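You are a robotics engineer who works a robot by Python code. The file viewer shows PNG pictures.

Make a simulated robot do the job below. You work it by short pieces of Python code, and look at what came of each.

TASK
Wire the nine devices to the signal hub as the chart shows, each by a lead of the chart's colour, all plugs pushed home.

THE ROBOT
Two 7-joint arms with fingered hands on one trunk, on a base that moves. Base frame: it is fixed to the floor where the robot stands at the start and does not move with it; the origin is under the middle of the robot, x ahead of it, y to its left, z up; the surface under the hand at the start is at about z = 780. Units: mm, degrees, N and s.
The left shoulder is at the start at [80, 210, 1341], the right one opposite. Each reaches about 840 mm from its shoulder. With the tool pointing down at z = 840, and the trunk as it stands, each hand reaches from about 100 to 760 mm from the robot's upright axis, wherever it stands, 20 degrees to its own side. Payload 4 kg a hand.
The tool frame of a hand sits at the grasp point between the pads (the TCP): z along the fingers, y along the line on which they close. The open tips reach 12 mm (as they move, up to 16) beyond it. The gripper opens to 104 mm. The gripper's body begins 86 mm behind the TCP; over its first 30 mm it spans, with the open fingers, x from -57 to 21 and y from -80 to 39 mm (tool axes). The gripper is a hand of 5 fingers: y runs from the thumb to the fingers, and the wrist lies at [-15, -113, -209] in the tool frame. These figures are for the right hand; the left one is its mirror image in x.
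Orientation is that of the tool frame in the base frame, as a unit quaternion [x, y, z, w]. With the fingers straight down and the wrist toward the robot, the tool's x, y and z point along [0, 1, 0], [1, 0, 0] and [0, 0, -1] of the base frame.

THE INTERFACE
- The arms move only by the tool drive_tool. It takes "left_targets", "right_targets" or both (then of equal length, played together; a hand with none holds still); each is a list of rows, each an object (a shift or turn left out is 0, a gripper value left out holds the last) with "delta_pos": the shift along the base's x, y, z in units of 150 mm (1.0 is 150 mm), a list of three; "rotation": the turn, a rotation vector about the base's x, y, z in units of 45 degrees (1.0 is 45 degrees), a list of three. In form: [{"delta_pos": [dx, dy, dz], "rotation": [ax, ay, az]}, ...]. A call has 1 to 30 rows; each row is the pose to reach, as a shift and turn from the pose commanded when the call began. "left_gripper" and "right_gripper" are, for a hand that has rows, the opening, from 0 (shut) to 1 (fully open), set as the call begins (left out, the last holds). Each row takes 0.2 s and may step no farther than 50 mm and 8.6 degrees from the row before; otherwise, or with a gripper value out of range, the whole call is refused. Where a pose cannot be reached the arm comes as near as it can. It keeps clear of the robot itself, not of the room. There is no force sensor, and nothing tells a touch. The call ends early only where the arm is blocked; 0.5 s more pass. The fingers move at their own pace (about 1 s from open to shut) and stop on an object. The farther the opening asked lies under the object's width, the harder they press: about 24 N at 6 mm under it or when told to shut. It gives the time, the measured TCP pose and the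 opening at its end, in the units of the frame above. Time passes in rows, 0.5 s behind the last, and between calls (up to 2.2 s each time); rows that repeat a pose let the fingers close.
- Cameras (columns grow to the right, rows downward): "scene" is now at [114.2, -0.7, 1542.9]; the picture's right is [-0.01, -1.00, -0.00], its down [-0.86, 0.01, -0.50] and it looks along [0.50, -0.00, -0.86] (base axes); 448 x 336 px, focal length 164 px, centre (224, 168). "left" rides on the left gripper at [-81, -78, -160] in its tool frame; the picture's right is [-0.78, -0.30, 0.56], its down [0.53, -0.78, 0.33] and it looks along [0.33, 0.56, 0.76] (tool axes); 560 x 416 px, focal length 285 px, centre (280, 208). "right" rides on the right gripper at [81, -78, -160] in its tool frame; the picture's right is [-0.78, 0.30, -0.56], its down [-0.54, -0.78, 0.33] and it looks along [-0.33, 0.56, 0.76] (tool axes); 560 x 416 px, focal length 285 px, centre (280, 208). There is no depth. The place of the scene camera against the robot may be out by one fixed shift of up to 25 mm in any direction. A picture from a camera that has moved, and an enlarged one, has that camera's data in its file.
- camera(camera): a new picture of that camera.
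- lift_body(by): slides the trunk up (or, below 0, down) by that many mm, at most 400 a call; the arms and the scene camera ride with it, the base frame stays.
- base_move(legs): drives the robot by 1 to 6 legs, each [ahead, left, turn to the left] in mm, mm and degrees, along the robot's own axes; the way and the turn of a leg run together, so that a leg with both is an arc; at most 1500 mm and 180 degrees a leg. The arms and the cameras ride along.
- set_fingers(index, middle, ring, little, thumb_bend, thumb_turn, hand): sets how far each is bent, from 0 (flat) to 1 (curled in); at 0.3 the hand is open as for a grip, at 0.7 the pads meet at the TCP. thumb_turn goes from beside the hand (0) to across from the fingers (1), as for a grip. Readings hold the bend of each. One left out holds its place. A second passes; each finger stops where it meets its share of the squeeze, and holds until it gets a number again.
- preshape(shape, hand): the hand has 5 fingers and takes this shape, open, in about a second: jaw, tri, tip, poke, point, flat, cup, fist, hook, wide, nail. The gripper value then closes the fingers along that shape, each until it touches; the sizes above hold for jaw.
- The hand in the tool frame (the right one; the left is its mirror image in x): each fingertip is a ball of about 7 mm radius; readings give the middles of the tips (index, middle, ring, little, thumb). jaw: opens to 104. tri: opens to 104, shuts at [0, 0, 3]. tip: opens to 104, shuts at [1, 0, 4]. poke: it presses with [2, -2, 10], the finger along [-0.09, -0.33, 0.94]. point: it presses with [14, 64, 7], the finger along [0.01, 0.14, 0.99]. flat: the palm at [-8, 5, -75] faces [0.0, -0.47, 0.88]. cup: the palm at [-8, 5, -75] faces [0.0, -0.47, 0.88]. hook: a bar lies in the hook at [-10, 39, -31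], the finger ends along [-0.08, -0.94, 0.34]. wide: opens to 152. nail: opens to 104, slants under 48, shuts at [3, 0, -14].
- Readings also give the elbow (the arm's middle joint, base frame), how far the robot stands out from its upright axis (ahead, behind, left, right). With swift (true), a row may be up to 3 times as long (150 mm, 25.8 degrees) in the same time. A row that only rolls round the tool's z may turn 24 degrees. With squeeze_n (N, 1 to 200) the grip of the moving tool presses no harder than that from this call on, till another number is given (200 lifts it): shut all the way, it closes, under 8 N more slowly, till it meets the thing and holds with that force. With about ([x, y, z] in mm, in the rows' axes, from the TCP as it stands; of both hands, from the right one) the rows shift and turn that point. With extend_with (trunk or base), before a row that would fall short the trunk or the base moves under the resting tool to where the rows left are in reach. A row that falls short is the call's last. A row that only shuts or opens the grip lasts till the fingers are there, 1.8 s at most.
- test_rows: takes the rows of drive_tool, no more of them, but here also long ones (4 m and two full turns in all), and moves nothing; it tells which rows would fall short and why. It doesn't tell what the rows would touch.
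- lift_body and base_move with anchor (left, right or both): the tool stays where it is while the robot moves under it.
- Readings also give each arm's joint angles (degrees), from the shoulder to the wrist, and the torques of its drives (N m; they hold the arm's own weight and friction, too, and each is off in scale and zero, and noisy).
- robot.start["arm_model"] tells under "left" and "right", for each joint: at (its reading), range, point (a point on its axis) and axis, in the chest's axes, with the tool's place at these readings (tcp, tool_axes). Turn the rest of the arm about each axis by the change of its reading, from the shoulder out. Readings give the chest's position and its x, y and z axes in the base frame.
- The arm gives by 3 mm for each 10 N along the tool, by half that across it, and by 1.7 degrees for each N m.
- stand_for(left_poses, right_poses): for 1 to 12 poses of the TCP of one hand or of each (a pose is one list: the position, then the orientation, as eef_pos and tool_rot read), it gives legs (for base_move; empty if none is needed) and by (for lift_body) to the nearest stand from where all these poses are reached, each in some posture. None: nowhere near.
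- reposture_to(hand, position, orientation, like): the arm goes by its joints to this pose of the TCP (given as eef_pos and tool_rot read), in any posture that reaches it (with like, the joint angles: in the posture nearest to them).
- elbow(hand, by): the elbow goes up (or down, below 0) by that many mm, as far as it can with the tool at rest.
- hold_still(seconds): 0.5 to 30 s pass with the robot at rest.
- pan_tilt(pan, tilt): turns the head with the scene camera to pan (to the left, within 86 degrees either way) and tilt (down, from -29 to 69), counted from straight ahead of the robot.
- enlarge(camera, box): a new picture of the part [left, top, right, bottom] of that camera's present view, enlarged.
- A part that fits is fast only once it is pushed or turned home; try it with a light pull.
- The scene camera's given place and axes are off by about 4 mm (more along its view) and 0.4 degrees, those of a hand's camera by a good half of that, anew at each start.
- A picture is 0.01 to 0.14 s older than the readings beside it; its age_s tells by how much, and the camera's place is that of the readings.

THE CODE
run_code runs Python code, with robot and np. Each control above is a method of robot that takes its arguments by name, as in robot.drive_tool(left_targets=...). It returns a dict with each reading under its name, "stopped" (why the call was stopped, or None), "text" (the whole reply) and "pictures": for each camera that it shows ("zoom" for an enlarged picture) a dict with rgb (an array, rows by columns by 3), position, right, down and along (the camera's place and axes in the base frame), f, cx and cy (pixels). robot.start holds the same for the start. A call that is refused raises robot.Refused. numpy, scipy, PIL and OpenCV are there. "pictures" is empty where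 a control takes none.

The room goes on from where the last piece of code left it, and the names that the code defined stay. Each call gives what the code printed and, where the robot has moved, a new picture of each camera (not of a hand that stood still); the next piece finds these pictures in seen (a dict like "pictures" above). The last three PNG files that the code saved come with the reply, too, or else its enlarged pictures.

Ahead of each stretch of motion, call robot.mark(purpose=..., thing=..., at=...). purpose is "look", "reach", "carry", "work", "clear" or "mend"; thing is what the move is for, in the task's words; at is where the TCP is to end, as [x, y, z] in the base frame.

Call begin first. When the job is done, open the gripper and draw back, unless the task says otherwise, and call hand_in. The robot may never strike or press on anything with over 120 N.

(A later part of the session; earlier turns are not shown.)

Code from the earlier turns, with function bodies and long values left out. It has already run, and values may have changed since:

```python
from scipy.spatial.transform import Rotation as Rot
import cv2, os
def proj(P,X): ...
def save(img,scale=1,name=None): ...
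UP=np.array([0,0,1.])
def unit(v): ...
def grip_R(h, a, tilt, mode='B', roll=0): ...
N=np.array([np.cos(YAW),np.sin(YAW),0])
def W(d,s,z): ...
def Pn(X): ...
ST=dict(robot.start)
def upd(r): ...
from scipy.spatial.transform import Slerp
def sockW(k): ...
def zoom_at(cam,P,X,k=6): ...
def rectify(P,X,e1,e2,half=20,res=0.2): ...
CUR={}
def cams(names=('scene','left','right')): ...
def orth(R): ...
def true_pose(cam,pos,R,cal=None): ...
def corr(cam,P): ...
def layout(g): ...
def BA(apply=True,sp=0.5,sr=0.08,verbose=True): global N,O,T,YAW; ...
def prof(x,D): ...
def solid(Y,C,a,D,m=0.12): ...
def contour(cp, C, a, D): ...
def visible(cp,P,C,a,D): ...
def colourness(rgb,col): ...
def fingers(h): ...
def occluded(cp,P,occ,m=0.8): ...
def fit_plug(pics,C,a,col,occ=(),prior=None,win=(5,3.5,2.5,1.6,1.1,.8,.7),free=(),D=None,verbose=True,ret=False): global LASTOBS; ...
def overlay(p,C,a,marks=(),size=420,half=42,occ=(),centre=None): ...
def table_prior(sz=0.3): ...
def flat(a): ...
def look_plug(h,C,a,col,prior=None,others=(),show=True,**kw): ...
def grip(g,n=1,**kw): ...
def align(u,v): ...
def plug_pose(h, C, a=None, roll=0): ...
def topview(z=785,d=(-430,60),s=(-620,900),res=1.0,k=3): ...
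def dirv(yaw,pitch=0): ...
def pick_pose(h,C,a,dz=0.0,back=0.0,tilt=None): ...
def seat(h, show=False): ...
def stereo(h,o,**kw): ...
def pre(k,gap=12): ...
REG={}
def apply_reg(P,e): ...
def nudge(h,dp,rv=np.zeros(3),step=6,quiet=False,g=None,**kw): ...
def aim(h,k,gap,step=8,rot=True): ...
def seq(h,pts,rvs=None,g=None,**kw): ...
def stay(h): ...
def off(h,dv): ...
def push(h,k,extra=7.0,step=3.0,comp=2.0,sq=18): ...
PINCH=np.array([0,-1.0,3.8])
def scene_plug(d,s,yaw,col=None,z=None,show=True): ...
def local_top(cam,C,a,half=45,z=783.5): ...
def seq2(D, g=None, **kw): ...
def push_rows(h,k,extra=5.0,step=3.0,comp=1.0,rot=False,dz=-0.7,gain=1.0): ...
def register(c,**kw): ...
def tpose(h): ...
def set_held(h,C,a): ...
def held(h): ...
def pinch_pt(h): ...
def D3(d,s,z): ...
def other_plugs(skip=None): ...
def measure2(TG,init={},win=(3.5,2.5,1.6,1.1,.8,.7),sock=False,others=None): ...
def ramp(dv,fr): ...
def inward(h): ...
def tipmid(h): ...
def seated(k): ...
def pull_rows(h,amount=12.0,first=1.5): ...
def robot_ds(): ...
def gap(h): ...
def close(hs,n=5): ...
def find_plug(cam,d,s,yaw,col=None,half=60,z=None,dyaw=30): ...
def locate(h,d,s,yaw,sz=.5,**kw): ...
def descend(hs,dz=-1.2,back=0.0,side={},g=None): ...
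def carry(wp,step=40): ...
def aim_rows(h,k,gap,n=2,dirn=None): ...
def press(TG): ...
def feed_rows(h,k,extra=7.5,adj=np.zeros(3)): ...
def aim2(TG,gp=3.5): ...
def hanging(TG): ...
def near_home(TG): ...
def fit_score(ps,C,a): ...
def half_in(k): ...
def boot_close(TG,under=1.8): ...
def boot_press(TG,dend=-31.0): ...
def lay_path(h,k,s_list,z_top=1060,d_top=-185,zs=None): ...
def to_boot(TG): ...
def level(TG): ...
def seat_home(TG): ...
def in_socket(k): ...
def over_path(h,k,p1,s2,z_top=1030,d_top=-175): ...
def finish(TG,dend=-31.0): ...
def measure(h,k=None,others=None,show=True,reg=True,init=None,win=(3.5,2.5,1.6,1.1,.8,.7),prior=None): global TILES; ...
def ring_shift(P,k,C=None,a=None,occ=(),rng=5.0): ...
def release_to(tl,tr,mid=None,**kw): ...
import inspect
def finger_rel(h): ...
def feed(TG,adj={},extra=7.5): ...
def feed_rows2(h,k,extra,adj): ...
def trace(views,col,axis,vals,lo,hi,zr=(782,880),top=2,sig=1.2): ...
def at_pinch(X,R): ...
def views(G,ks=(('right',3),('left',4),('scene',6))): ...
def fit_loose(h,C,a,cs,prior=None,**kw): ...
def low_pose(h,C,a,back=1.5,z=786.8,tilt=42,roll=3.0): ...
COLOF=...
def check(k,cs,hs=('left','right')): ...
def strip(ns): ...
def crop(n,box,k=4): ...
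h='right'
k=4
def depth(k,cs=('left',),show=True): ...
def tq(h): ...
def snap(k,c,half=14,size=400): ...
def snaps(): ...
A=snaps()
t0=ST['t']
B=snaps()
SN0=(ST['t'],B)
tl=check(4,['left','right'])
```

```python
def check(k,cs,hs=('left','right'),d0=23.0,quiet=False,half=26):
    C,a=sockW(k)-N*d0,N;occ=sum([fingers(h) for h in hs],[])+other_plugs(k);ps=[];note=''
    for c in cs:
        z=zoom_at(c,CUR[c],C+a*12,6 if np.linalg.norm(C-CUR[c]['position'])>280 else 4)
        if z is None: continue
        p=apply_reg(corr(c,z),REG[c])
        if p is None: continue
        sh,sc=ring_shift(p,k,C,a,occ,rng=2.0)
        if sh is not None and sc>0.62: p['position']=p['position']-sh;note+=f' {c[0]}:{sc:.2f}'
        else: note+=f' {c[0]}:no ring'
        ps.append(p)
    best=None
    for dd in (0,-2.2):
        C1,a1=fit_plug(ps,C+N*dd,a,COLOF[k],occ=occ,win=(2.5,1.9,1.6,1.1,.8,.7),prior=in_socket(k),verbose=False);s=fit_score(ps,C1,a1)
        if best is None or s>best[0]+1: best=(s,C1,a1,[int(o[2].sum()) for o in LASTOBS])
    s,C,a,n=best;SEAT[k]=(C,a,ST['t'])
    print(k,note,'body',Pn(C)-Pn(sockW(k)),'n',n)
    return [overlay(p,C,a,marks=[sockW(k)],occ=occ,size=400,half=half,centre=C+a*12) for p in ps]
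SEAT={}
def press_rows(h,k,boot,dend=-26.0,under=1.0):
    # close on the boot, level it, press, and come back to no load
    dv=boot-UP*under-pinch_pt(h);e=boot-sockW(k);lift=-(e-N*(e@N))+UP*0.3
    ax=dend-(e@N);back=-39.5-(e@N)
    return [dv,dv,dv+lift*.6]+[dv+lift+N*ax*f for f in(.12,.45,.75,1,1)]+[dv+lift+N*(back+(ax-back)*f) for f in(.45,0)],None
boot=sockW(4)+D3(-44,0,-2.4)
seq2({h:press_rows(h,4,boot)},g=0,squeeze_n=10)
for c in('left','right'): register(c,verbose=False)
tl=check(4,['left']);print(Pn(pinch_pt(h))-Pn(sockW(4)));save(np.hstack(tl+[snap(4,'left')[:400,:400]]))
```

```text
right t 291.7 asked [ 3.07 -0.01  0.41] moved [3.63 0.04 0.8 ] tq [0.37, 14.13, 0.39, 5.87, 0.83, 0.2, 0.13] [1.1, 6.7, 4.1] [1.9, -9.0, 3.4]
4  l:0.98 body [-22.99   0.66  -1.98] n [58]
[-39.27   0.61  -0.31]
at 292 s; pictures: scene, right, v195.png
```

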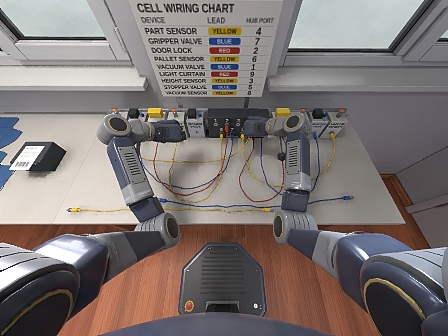

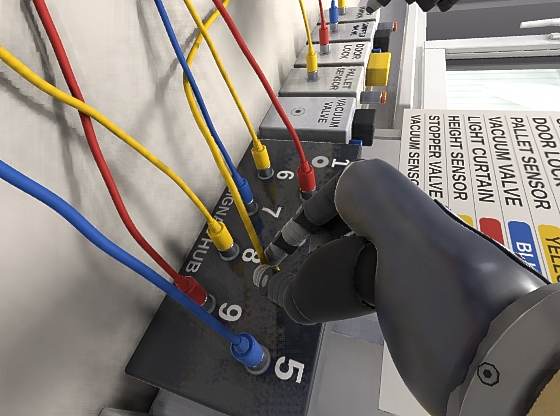

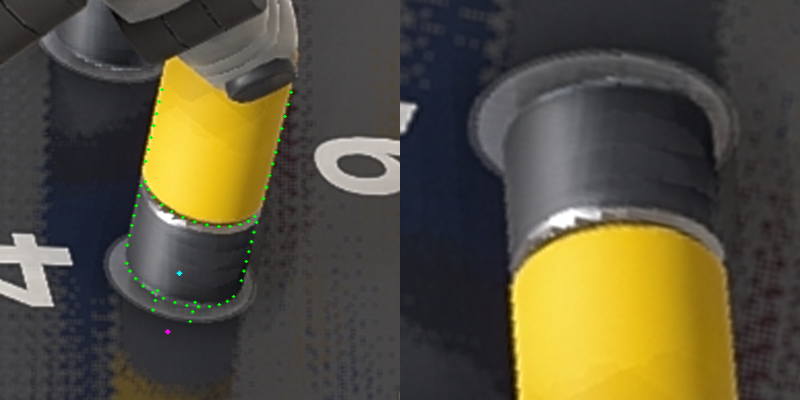

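```python
seq2({h:([N*3+UP*1.8,N*7+UP*3.8,N*8+UP*4.2,N*3+UP*4.0,UP*3.6],None)})
for c in('left','right'): register(c,verbose=False)
tl=check(4,['left']);print(Pn(pinch_pt(h))-Pn(sockW(4)));save(np.hstack(tl+[snap(4,'left')[:400,:400]]))
B=snaps();save(np.vstack([SN0[1],B]))
```

```text
right t 293.1 asked [0.  0.  3.6] moved [-0.28 -0.14  3.2 ] tq [0.81, 14.51, 0.57, 6.83, 0.78, 0.23, 0.15] [1.1, 6.7, 4.1] [1.8, -9.2, 2.7]
4  l:0.98 body [-22.7    0.51  -1.  ] n [62]
[-38.97  -0.02   3.22]
at 293 s; pictures: scene, v196.png, v197.png
```

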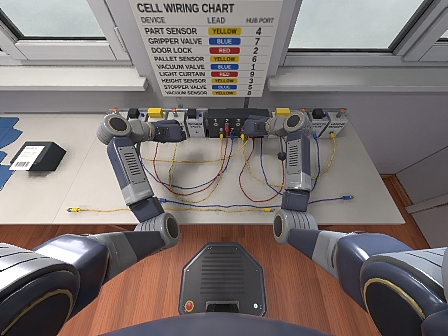

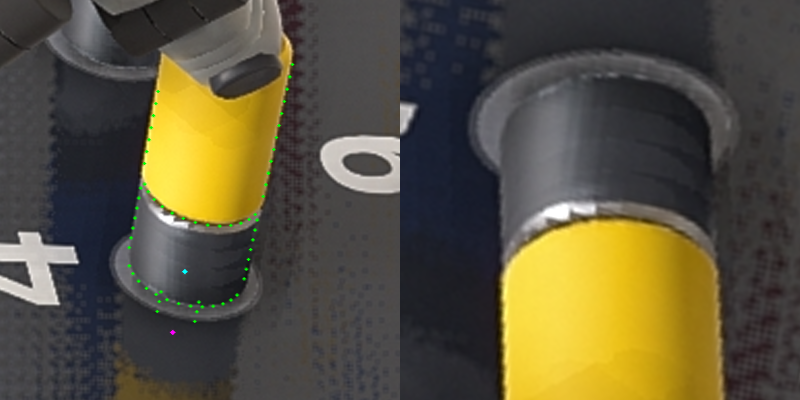

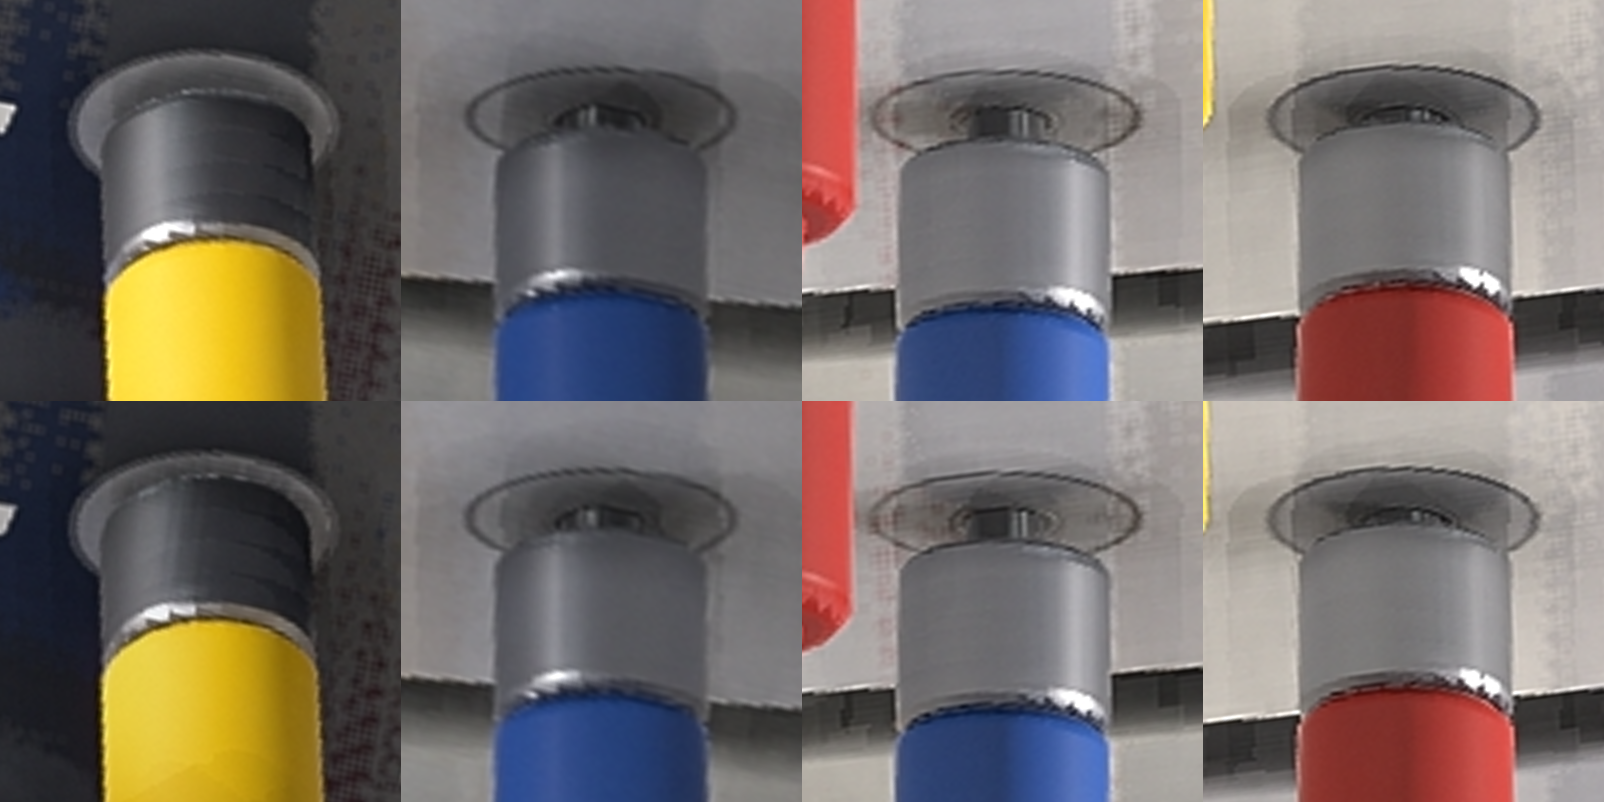

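```python
def leave_rows(h,dv,rv=None,n=2):
    rv=np.zeros(3) if rv is None else rv
    return [np.zeros(3),-N*1.0]+[(UP*14-N*9)]+[(UP*14-N*9)+(dv-(UP*14-N*9))*(i+1)/n for i in range(n)],[rv*0,rv*0,rv*.2]+[rv*(.2+.8*(i+1)/n) for i in range(n)]
def boot_R(h,tilt=40,roll=0,yaw=0): return grip_R(h,dirv(yaw),tilt,'B',roll*(1 if h=='right' else -1))
def to_pose(h,X,R):
    p,R0=tpose(h);return X-R@PINCH-p,Rot.from_matrix(R@R0.T).as_rotvec()
h='right';X=W(-78,-10,893);dv,rv=to_pose(h,X,boot_R(h,42,-6));print(np.degrees(rv))
robot.mark(purpose='mend',thing='plug in hub port 8 (stands out): press it home',at=(sockW(8)-N*44).tolist())
seq2({h:leave_rows(h,dv,rv)},g=0.2,squeeze_n=10)
for c in('left','right','scene'): register(c,verbose=False)
rows=[np.hstack(check(k,['left','right'])) for k in (4,5,8,9)]
save(np.vstack([np.hstack(rows[:2]),np.hstack(rows[2:])]))
```

```text
[-5.72  2.56 -0.74]
right t 295.2 asked [-38.94  40.34  13.71] moved [-39.13  40.82  12.9 ] tq [0.69, 14.83, 0.29, 5.82, 0.65, 0.46, 0.0] [0.5, 17.8, 4.7] [-0.1, -18.0, 2.3]
4  l:0.99 r:1.00 body [-22.62   0.32  -0.8 ] n [65, 70]
5  l:1.00 r:0.64 body [-23.13   0.74  -1.22] n [14, 35]
8  l:0.96 r:0.81 body [-23.26  -0.18  -0.38] n [72, 48]
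9  l:0.85 r:0.99 body [-24.31   0.63  -0.27] n [65, 72]
at 295 s; pictures: scene, right, v198.png
```

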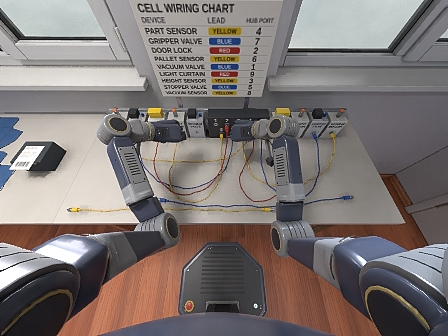

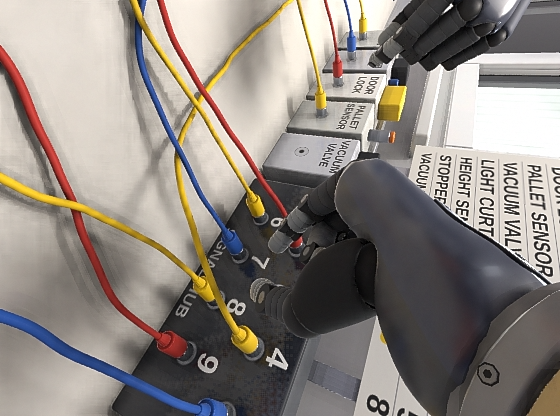

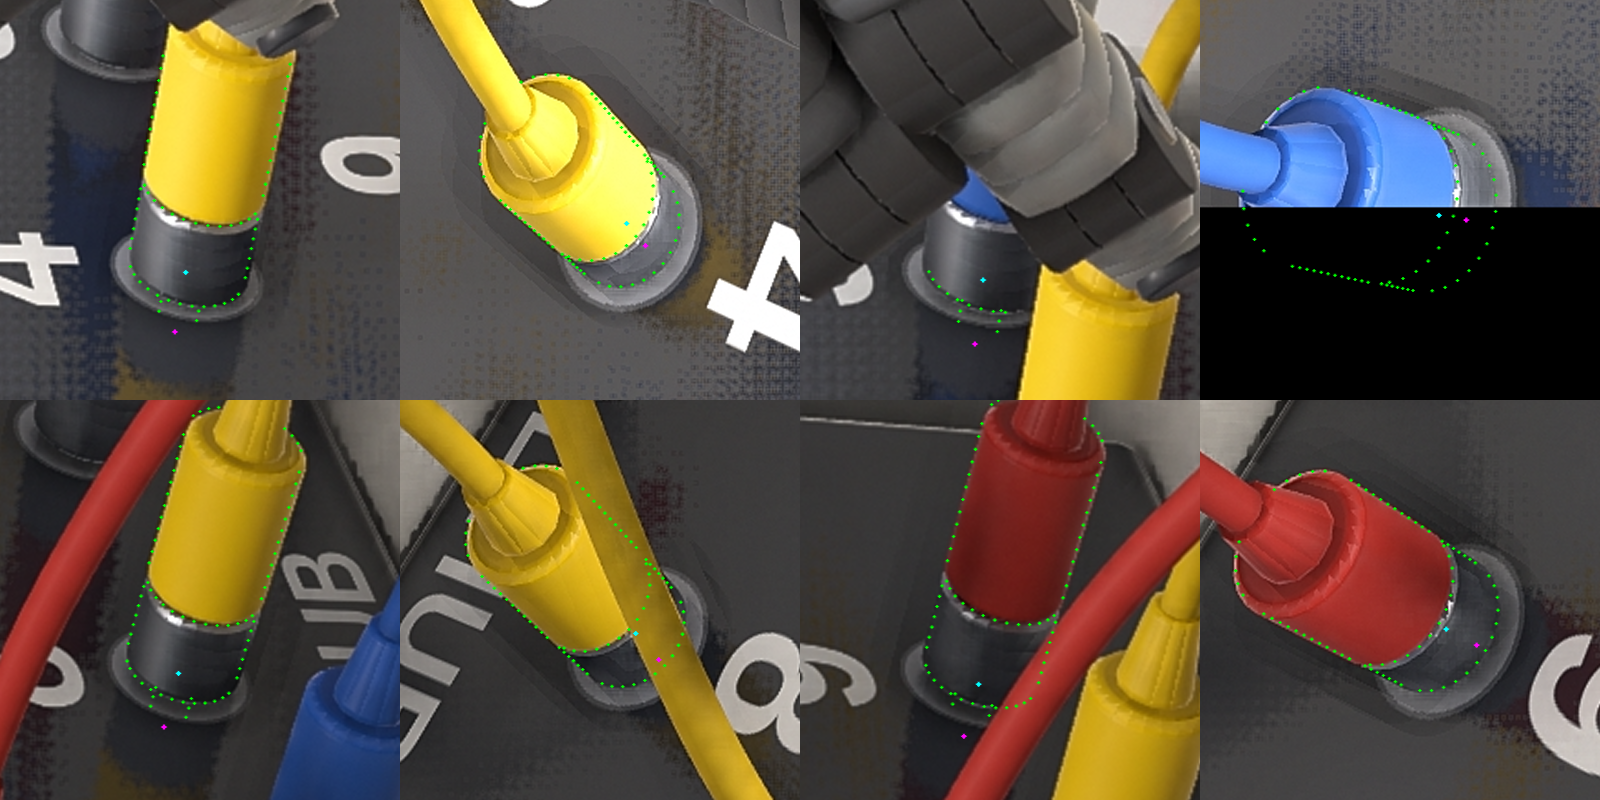

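```python
def path_rows(h,pts):
    # pts: [(pinch point, R)] -> rows relative to the true pose
    P=[];V=[]
    for X,R in pts: dv,rv=to_pose(h,X,R);P.append(dv);V.append(rv)
    return P,V
def boot_of(k):
    C,a,_=SEAT[k];return C-a*20.5
R8=boot_R(h,42,-6);b=boot_of(8)
seq2({h:path_rows(h,[(W(-64,-11,874),R8),(W(-54,-15,851),R8),(b+D3(-4,3,14),R8),(b+D3(-1,0,3),R8),(b+D3(0,0,-1.2),R8)])})
for c in('left','right'): register(c,verbose=False)
tl=check(8,['left'])+check(4,['left']);print(Pn(pinch_pt(h))-Pn(b))
save(np.hstack(tl));save(np.hstack([zoom_at('left',CUR['left'],W(-70,-25,850),3)['rgb'],zoom_at('right',CUR['right'],b,2)['rgb']]),1.3)
```

```text
right t 296.6 asked [ 34.8  -15.73 -72.41] moved [ 35.47 -15.89 -70.9 ] tq [1.33, 14.2, 1.56, 5.68, 0.29, 0.51, 0.01] [0.5, 17.8, 4.7] [-1.4, -17.9, 2.0]
8  l:0.96 body [-23.64   0.25  -0.17] n [50]
4  l:0.89 body [-20.74  -0.08  -0.58] n [19]
[ 0.78 -0.18  0.52]
at 297 s; pictures: scene, right, v199.png, v200.png
```

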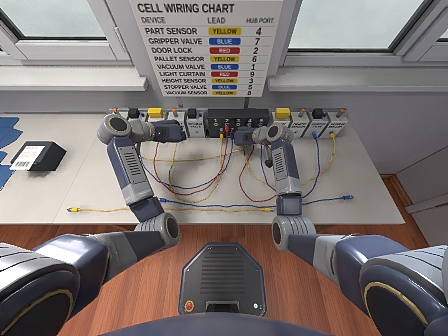

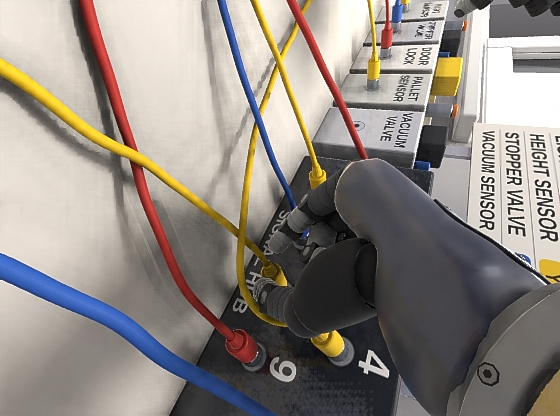

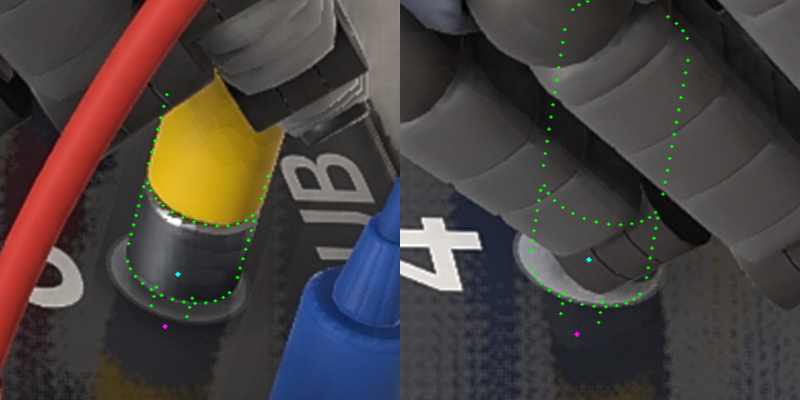

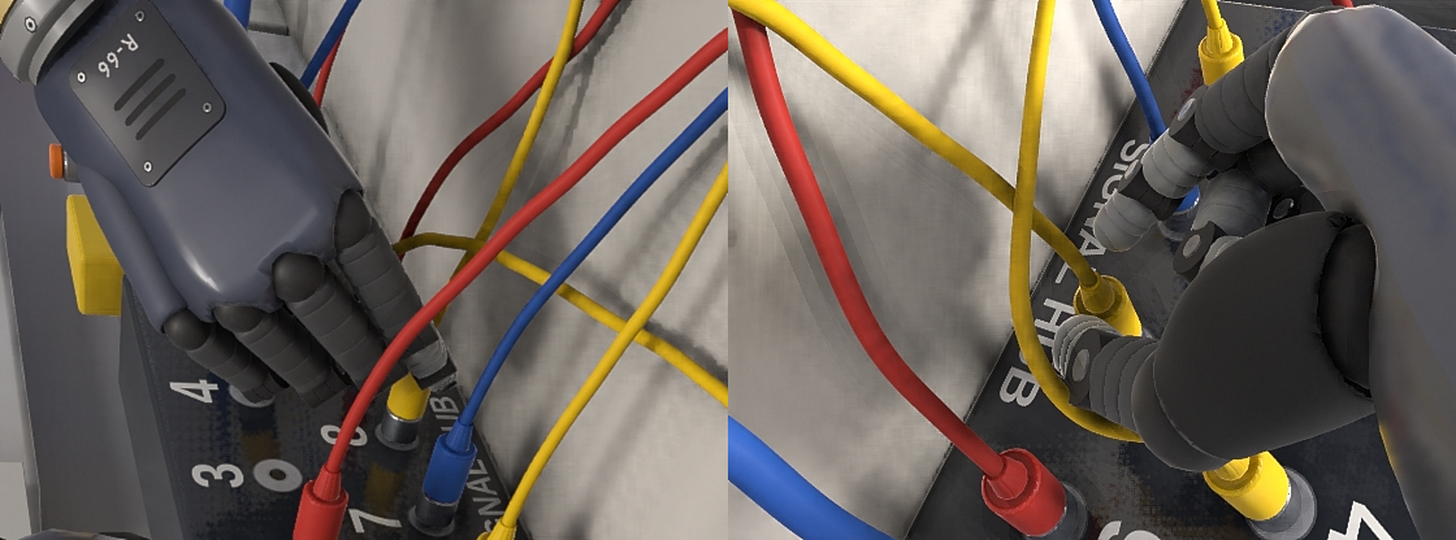

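```python
def press_rows(h,k,boot,dend=-26.5,under=1.6):
    dv=boot-UP*under-pinch_pt(h);e=boot-sockW(k);lift=-(e-N*(e@N))+UP*0.2
    ax=dend-(e@N);back=-39.0-(e@N)
    return [dv,dv,dv,dv+lift*.5]+[dv+lift+N*ax*f for f in(.15,.5,.8,1,1)]+[dv+lift+N*(back+(ax-back)*f) for f in(.45,0)],None
seq2({h:press_rows(h,8,b)},g=0,squeeze_n=10)
for c in('left','right'): register(c,verbose=False)
tl=check(8,['left'])+check(4,['right']);print(Pn(pinch_pt(h))-Pn(sockW(8)));save(np.hstack(tl+[snap(8,'left')[:400,:400]]))
```

```text
right t 299.4 asked [ 3.97  0.35 -1.36] moved [ 3.12 -1.25 -2.  ] tq [0.06, 15.51, -0.08, 7.09, 0.87, 0.23, 0.1] [1.9, 7.5, 4.1] [0.5, -7.0, 3.0]
8  l:0.93 body [-22.32   0.58   0.76] n [57]
4  r:0.94 body [-33.25  -3.32  -2.81] n [62]
[-39.86  -1.59  -2.05]
at 299 s; pictures: scene, right, v201.png
```

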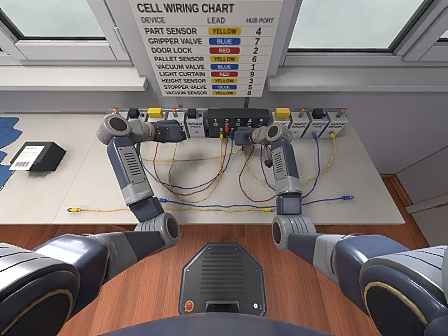

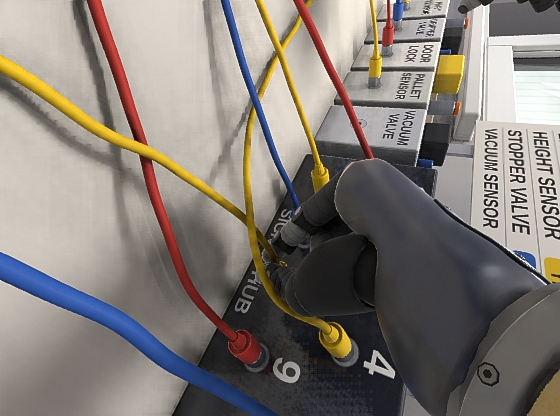

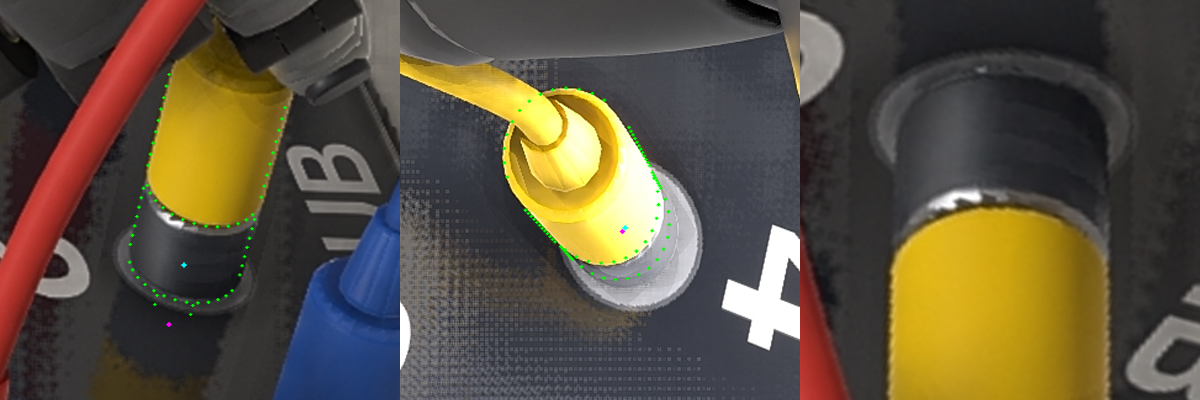

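```python
R8=tpose(h)[1];R9=boot_R(h,50,5);P0=pinch_pt(h)
robot.mark(purpose='mend',thing='plug in hub port 9 (stands out): press it home',at=(sockW(9)-N*44).tolist())
Rm=Slerp([0,1],Rot.from_matrix([R8,R9]))([.25,.6]).as_matrix()
seq2({h:path_rows(h,[(P0,R8),(P0-N*1.5,R8),(P0+D3(-9,4,16),R8),(W(-72,-16,862),Rm[0]),(W(-100,-32,888),Rm[1]),(W(-112,-66,884),R9)])},g=0.19,squeeze_n=10)
for c in('left','right'): register(c,verbose=False)
rows=[np.hstack(check(k,['left','right'])) for k in (4,5,8,9)]
save(np.vstack([np.hstack(rows[:2]),np.hstack(rows[2:])]));save(np.hstack([snap(k,'left')[:400,:400] for k in (4,5,8,9)]))
```

```text
right t 301.7 asked [-72.52 -39.92  64.82] moved [-72.51 -38.25  66.1 ] tq [-0.04, 11.77, 0.22, 6.34, 0.81, 0.52, 0.1] [1.0, 16.9, 3.9] [-0.1, -18.5, 2.5]
4  l:0.99 r:no ring body [-25.24  -0.12  -0.37] n [69, 0]
5  l:1.00 r:1.00 body [-22.39  -0.29  -0.67] n [64, 69]
8  l:0.95 r:0.97 body [-22.83   1.25   0.97] n [75, 74]
9  l:0.88 r:0.79 body [-24.03   0.11  -0.47] n [69, 63]
at 302 s; pictures: scene, right, v202.png, v203.png
```

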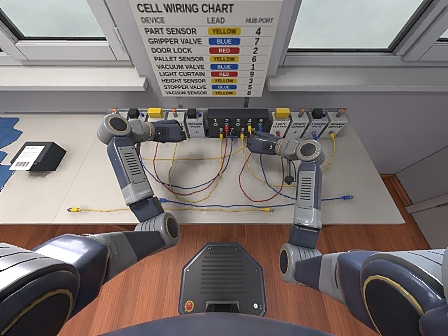

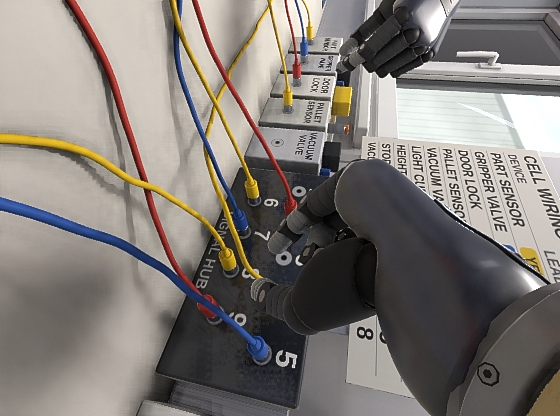

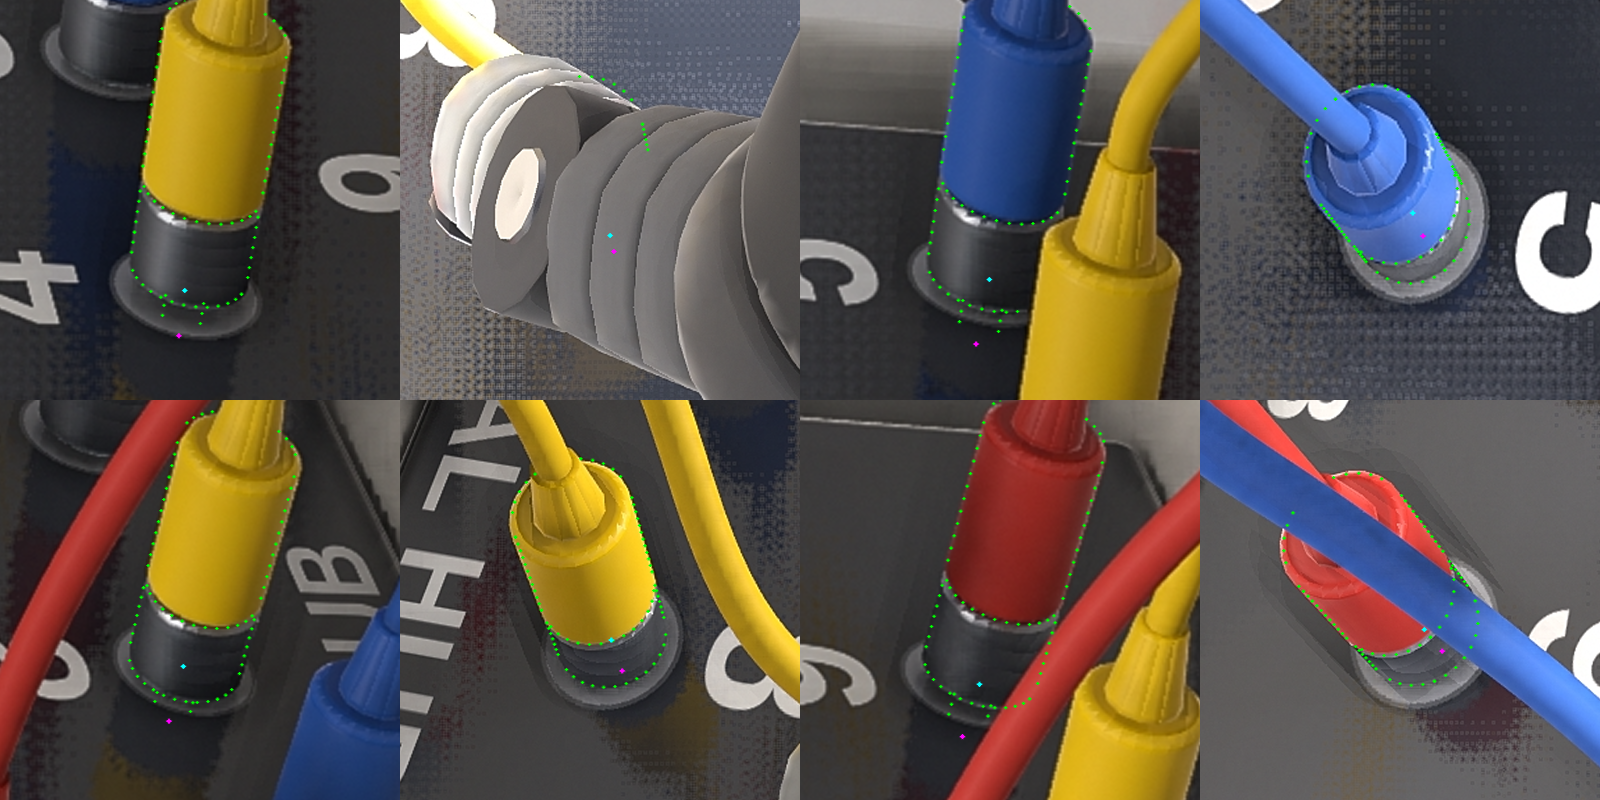

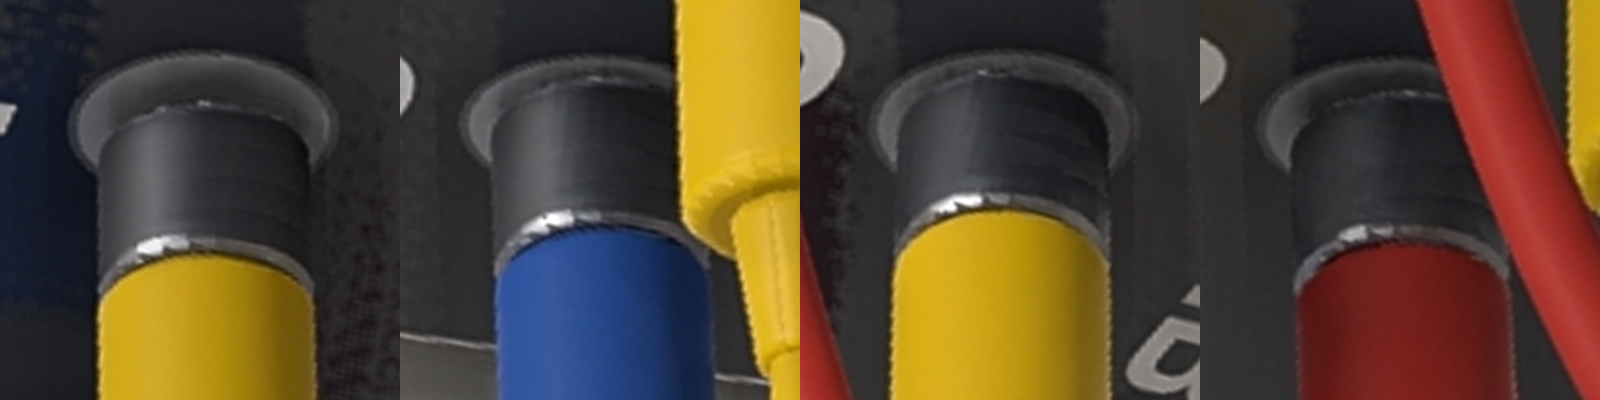

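```python
B=snaps()
def edge_profile(t):
    g=t[:,150:250].astype(np.float32);return g.mean(1)
def shift_between(a,b,y0,y1):
    A=edge_profile(a);Bp=edge_profile(b);best=[]
    for s in np.arange(-10,10.01,.25):
        y=np.arange(y0,y1);d=np.stack([np.interp(y+s,np.arange(len(Bp)),Bp[:,c]) for c in range(3)],1);x=A[y0:y1]
        best.append((np.corrcoef(np.diff(d,axis=0).ravel(),np.diff(x,axis=0).ravel())[0,1],s))
    return max(best)[1]*0.07
w=B.shape[1]//4
for i,n in enumerate((4,'sv','gv','door')):
    a_,b_=SN0[1][:,i*w:(i+1)*w],B[:,i*w:(i+1)*w];print(n,'ring',shift_between(a_,b_,45,90),'body',shift_between(a_,b_,250,340))
save(np.vstack([SN0[1],B]))
for k in (2,7,6): check(k,['left']);check(k,['left','right'])
for k in ('gv','door','pal','part'): check(k,['right'],d0=24.5 if k!='part' else 23)
for k in ('lc','sv','vs'): check(k,['left'],d0=25 if k=='sv' else 23)
```

```text
4 ring 0.035 body 0.5950000000000001
sv ring 0.665 body -0.14
gv ring -0.6825000000000001 body -0.7000000000000001
door ring -0.7000000000000001 body -0.22750000000000004
2  l:1.00 body [-24.46   0.7   -0.3 ] n [72]
2  l:1.00 r:no ring body [-23.68  -0.19  -0.63] n [73, 14]
7  l:0.97 body [-24.52   0.14  -0.1 ] n [72]
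7  l:0.97 r:0.85 body [-24.47   0.19   0.  ] n [70, 70]
6  l:0.96 body [-22.96   0.34   0.33] n [73]
6  l:0.97 r:0.95 body [-22.57  -0.09  -0.02] n [73, 71]
gv  r:0.98 body [-26.5   -0.38   0.12] n [76]
door  r:0.82 body [-25.41  -0.11   0.25] n [73]
pal  r:0.92 body [-24.03  -0.28   0.5 ] n [72]
part  r:0.93 body [-22.56  -0.13  -0.62] n [69]
lc  l:no ring body [-22.92  -0.07  -0.18] n [63]
sv  l:no ring body [-24.93   0.01   0.24] n [4]
vs  l:no ring body [-23.  -0.   0.] n [0]
at 302 s; pictures: v204.png
```

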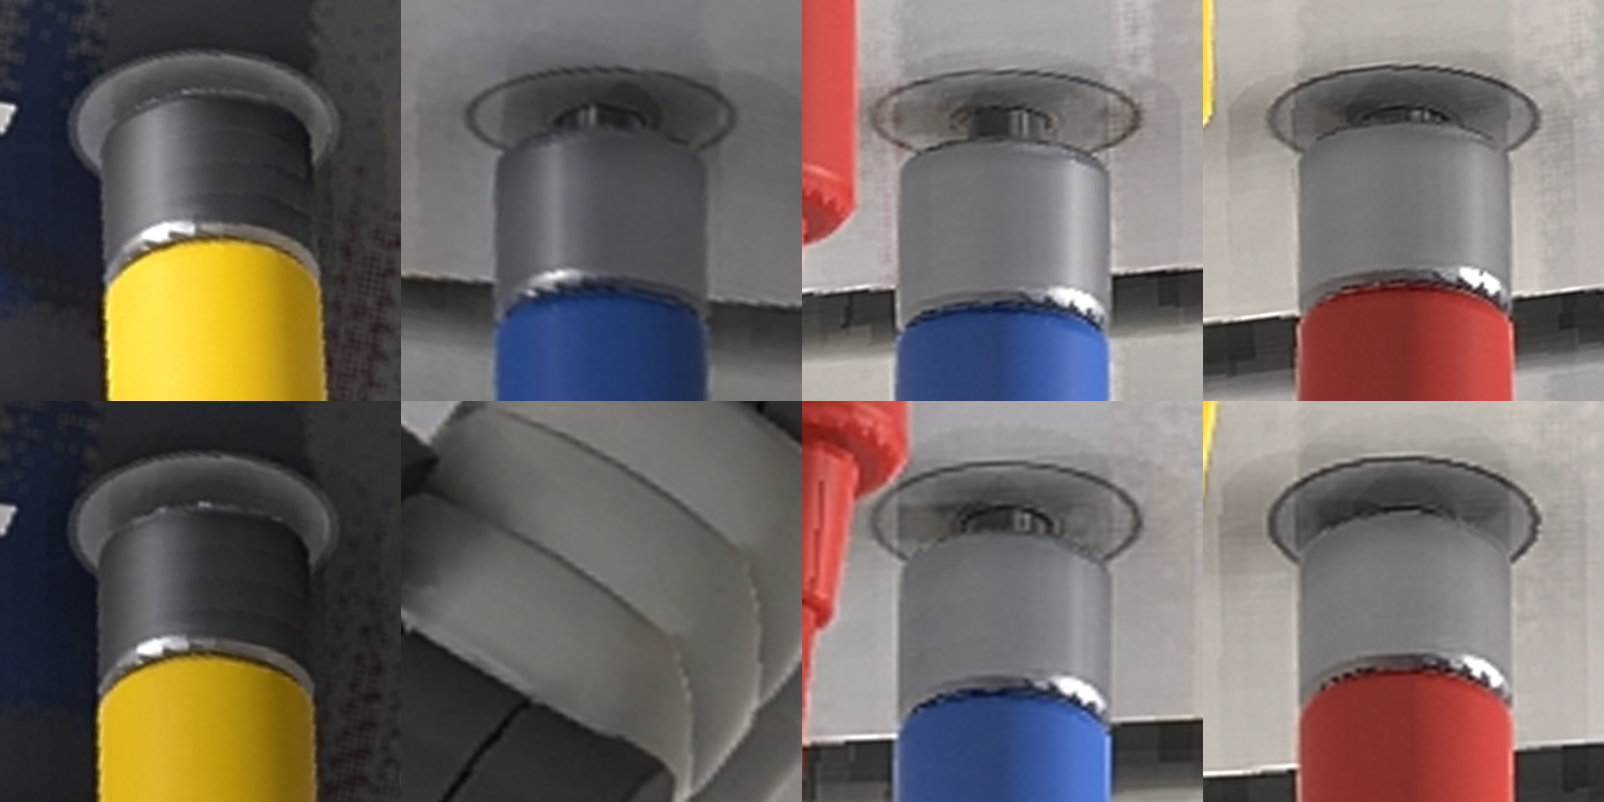

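```python
h='right';SEAT[9]=(sockW(9)+D3(-24.0,0.2,-0.4),dirv(-0.3,0.8),ST['t']);b=boot_of(9)
path9=[(W(-104,-84,882),R9),(W(-98,-93,870),R9),(W(-91,-93,851),R9),(W(-75,-83,835),R9),(b+D3(-11,-1,5),R9),(b+D3(-2,0,-0.5),R9),(b+D3(0,0,-2),R9)]
seq2({h:path_rows(h,path9)})
for c in('left','right'): register(c,verbose=False)
tl=check(9,['left'])+check(5,['right']);print(Pn(pinch_pt(h))-Pn(b))
save(np.hstack(tl));save(np.hstack([zoom_at('left',CUR['left'],W(-70,-65,850),3)['rgb'],zoom_at('right',CUR['right'],b,1.6)['rgb']]),1.3)
```

```text
right t 303.6 asked [ 67.33  -9.81 -67.83] moved [ 63.99 -10.57 -69.3 ] tq [0.82, 18.02, 0.97, 7.47, 1.19, 1.18, 0.11] [-0.7, 17.2, 4.8] [-0.1, -18.5, 2.5]
9  l:0.86 body [-23.93  -0.03  -0.52] n [57]
5  r:1.00 body [-21.96  -0.16  -1.25] n [67]
[-3.46 -0.25 -4.52]
at 304 s; pictures: scene, right, v205.png, v206.png
```

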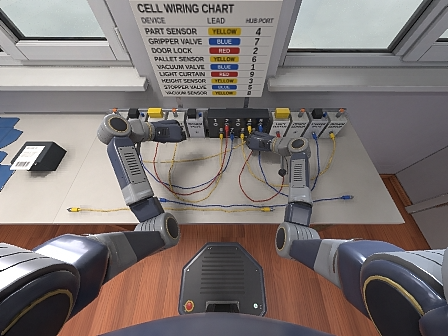

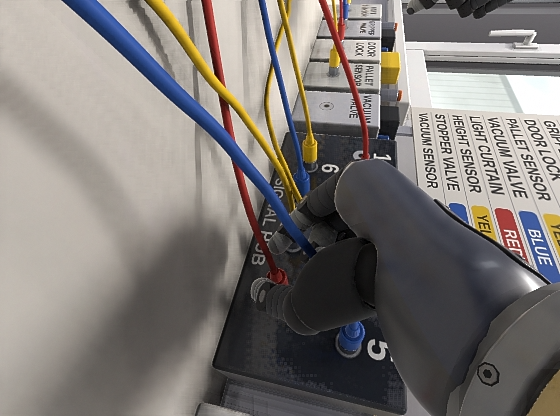

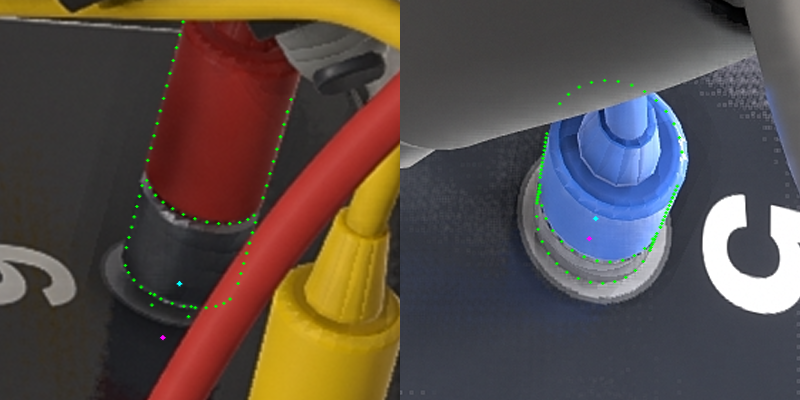

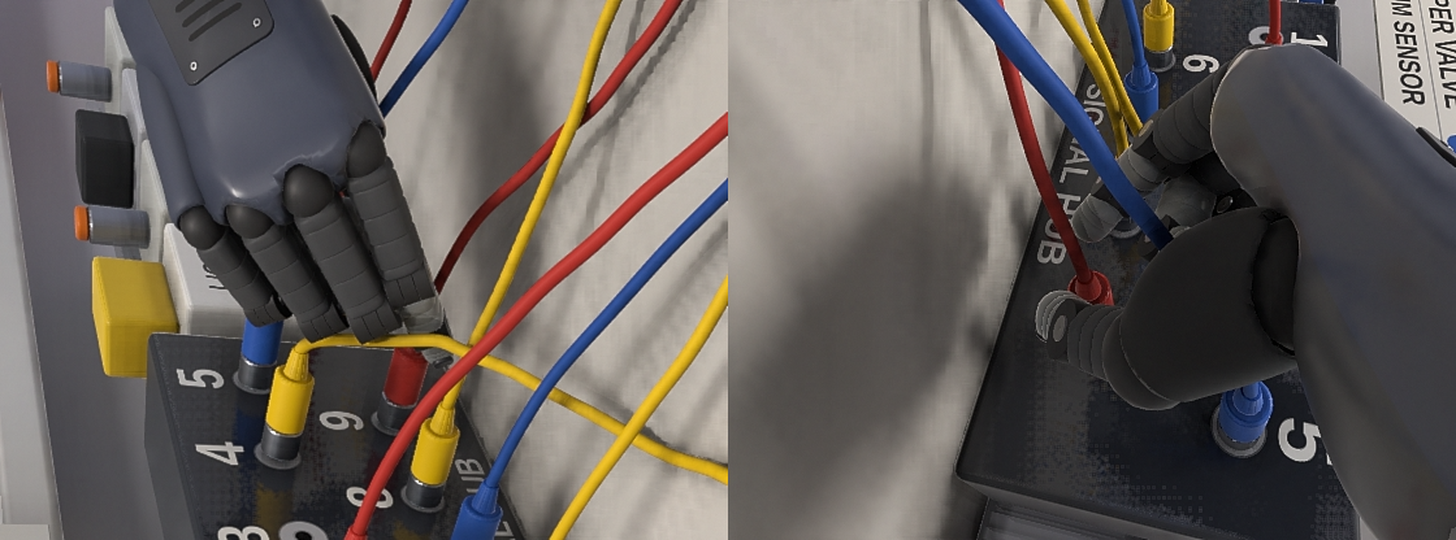

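```python
register('scene',verbose=False)
VW=views(W(-60,-60,860),(('left',5),('scene',6)))
p,R=tpose('right')
model={'mP':(-9.5,10,-23),'mM':(-10,30,-60),'rP':(-26,7,-30),'rM':(-29,27,-65),'lP':(-40,4,-42),'lM':(-47,22,-73),'iM':(10,32,-62)}
for c in VW:
    im=cv2.resize(VW[c]['rgb'],None,fx=2,fy=2,interpolation=cv2.INTER_CUBIC)
    for n,x in model.items():
        u=proj(VW[c],(p+R@np.array(x))[None])[0]*2;cv2.circle(im,(int(u[0]),int(u[1])),3,(0,255,0),-1);cv2.putText(im,n,(int(u[0])+4,int(u[1])),0,.5,(0,255,0),1)
        u2=proj(VW[c],(p+R@(np.array(x)+[0,20,0]))[None])[0]*2;cv2.line(im,(int(u[0]),int(u[1])),(int(u2[0]),int(u2[1])),(255,0,255),1)
    save(im)
```

```text
at 304 s; pictures: v207.png, v208.png
```

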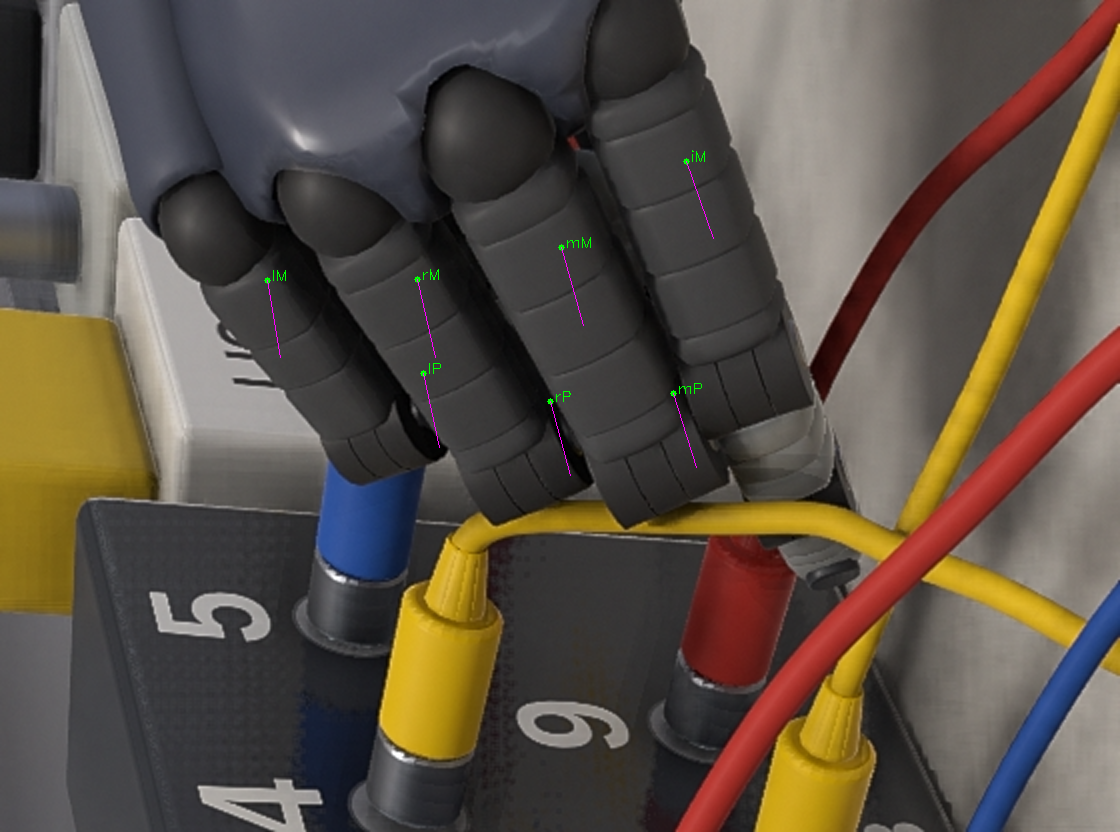

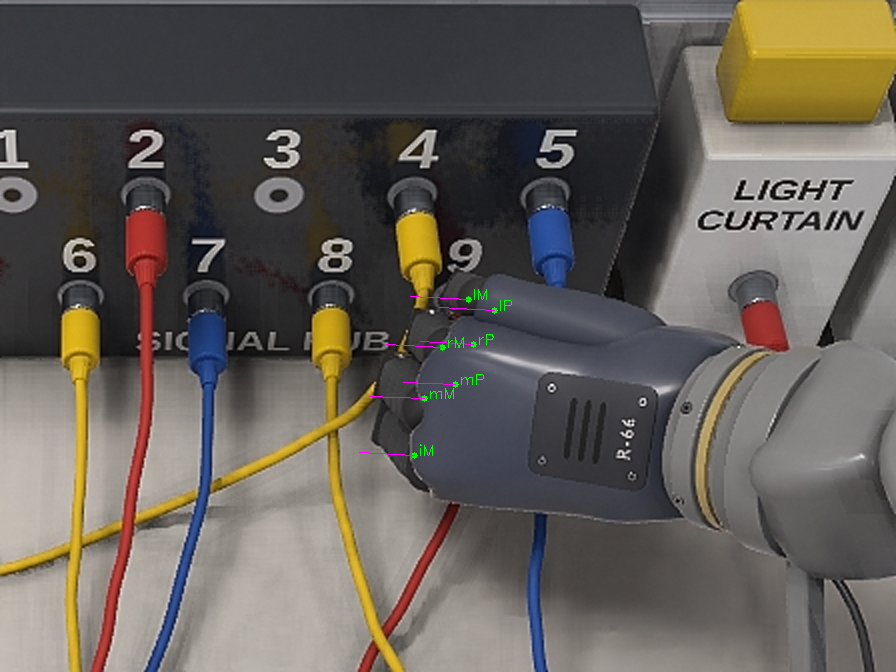

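```python
R9b=boot_R(h,60,11,4);R0=tpose(h)[1];Rm=Slerp([0,1],Rot.from_matrix([R0,R9b]))([.5]).as_matrix()[0]
# the arm is held 3 mm short of its command, so take that off
P,V=path_rows(h,[(b+D3(-3.5,0,-3),Rm),(b+D3(-0.5,0,-1.8),R9b)]);P=[x-N*3.0 for x in P]
t=robot.test_rows(right_targets=[{'delta_pos':(x/150).tolist(),'rotation':(np.degrees(v)/45).tolist()} for x,v in zip(P,V)]);print(t['text'])
if 'every row' in t['text']:
    seq2({h:(P,V)})
    for c in('left','right'): register(c,verbose=False)
    tl=check(9,['left'])+check(4,['left']);print(Pn(pinch_pt(h))-Pn(b))
    save(np.hstack(tl));save(np.hstack([zoom_at('left',CUR['left'],W(-70,-65,850),4)['rgb'],zoom_at('right',CUR['right'],b,1.6)['rgb']]),1.3)
```

```text
every row is in reach
right fingertips at the last pose, as now bent (base frame): [[635.0, -157.0, 822.0], [592.0, -179.0, 850.0], [592.0, -187.0, 868.0], [592.0, -191.0, 880.0], [631.0, -191.0, 816.0]]
right t 304.4 asked [-0.46 -0.13  2.24] moved [1.38 0.92 1.5 ] tq [0.79, 14.07, 0.07, 7.49, 1.08, 0.17, 0.16] [1.0, 15.9, 3.6] [-0.1, -18.5, 2.5]
9  l:0.86 body [-23.92   0.14  -0.62] n [60]
4  l:0.99 body [-24.76   0.18  -0.67] n [74]
[-1.59  0.95 -2.24]
at 304 s; pictures: scene, right, v209.png, v210.png
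```

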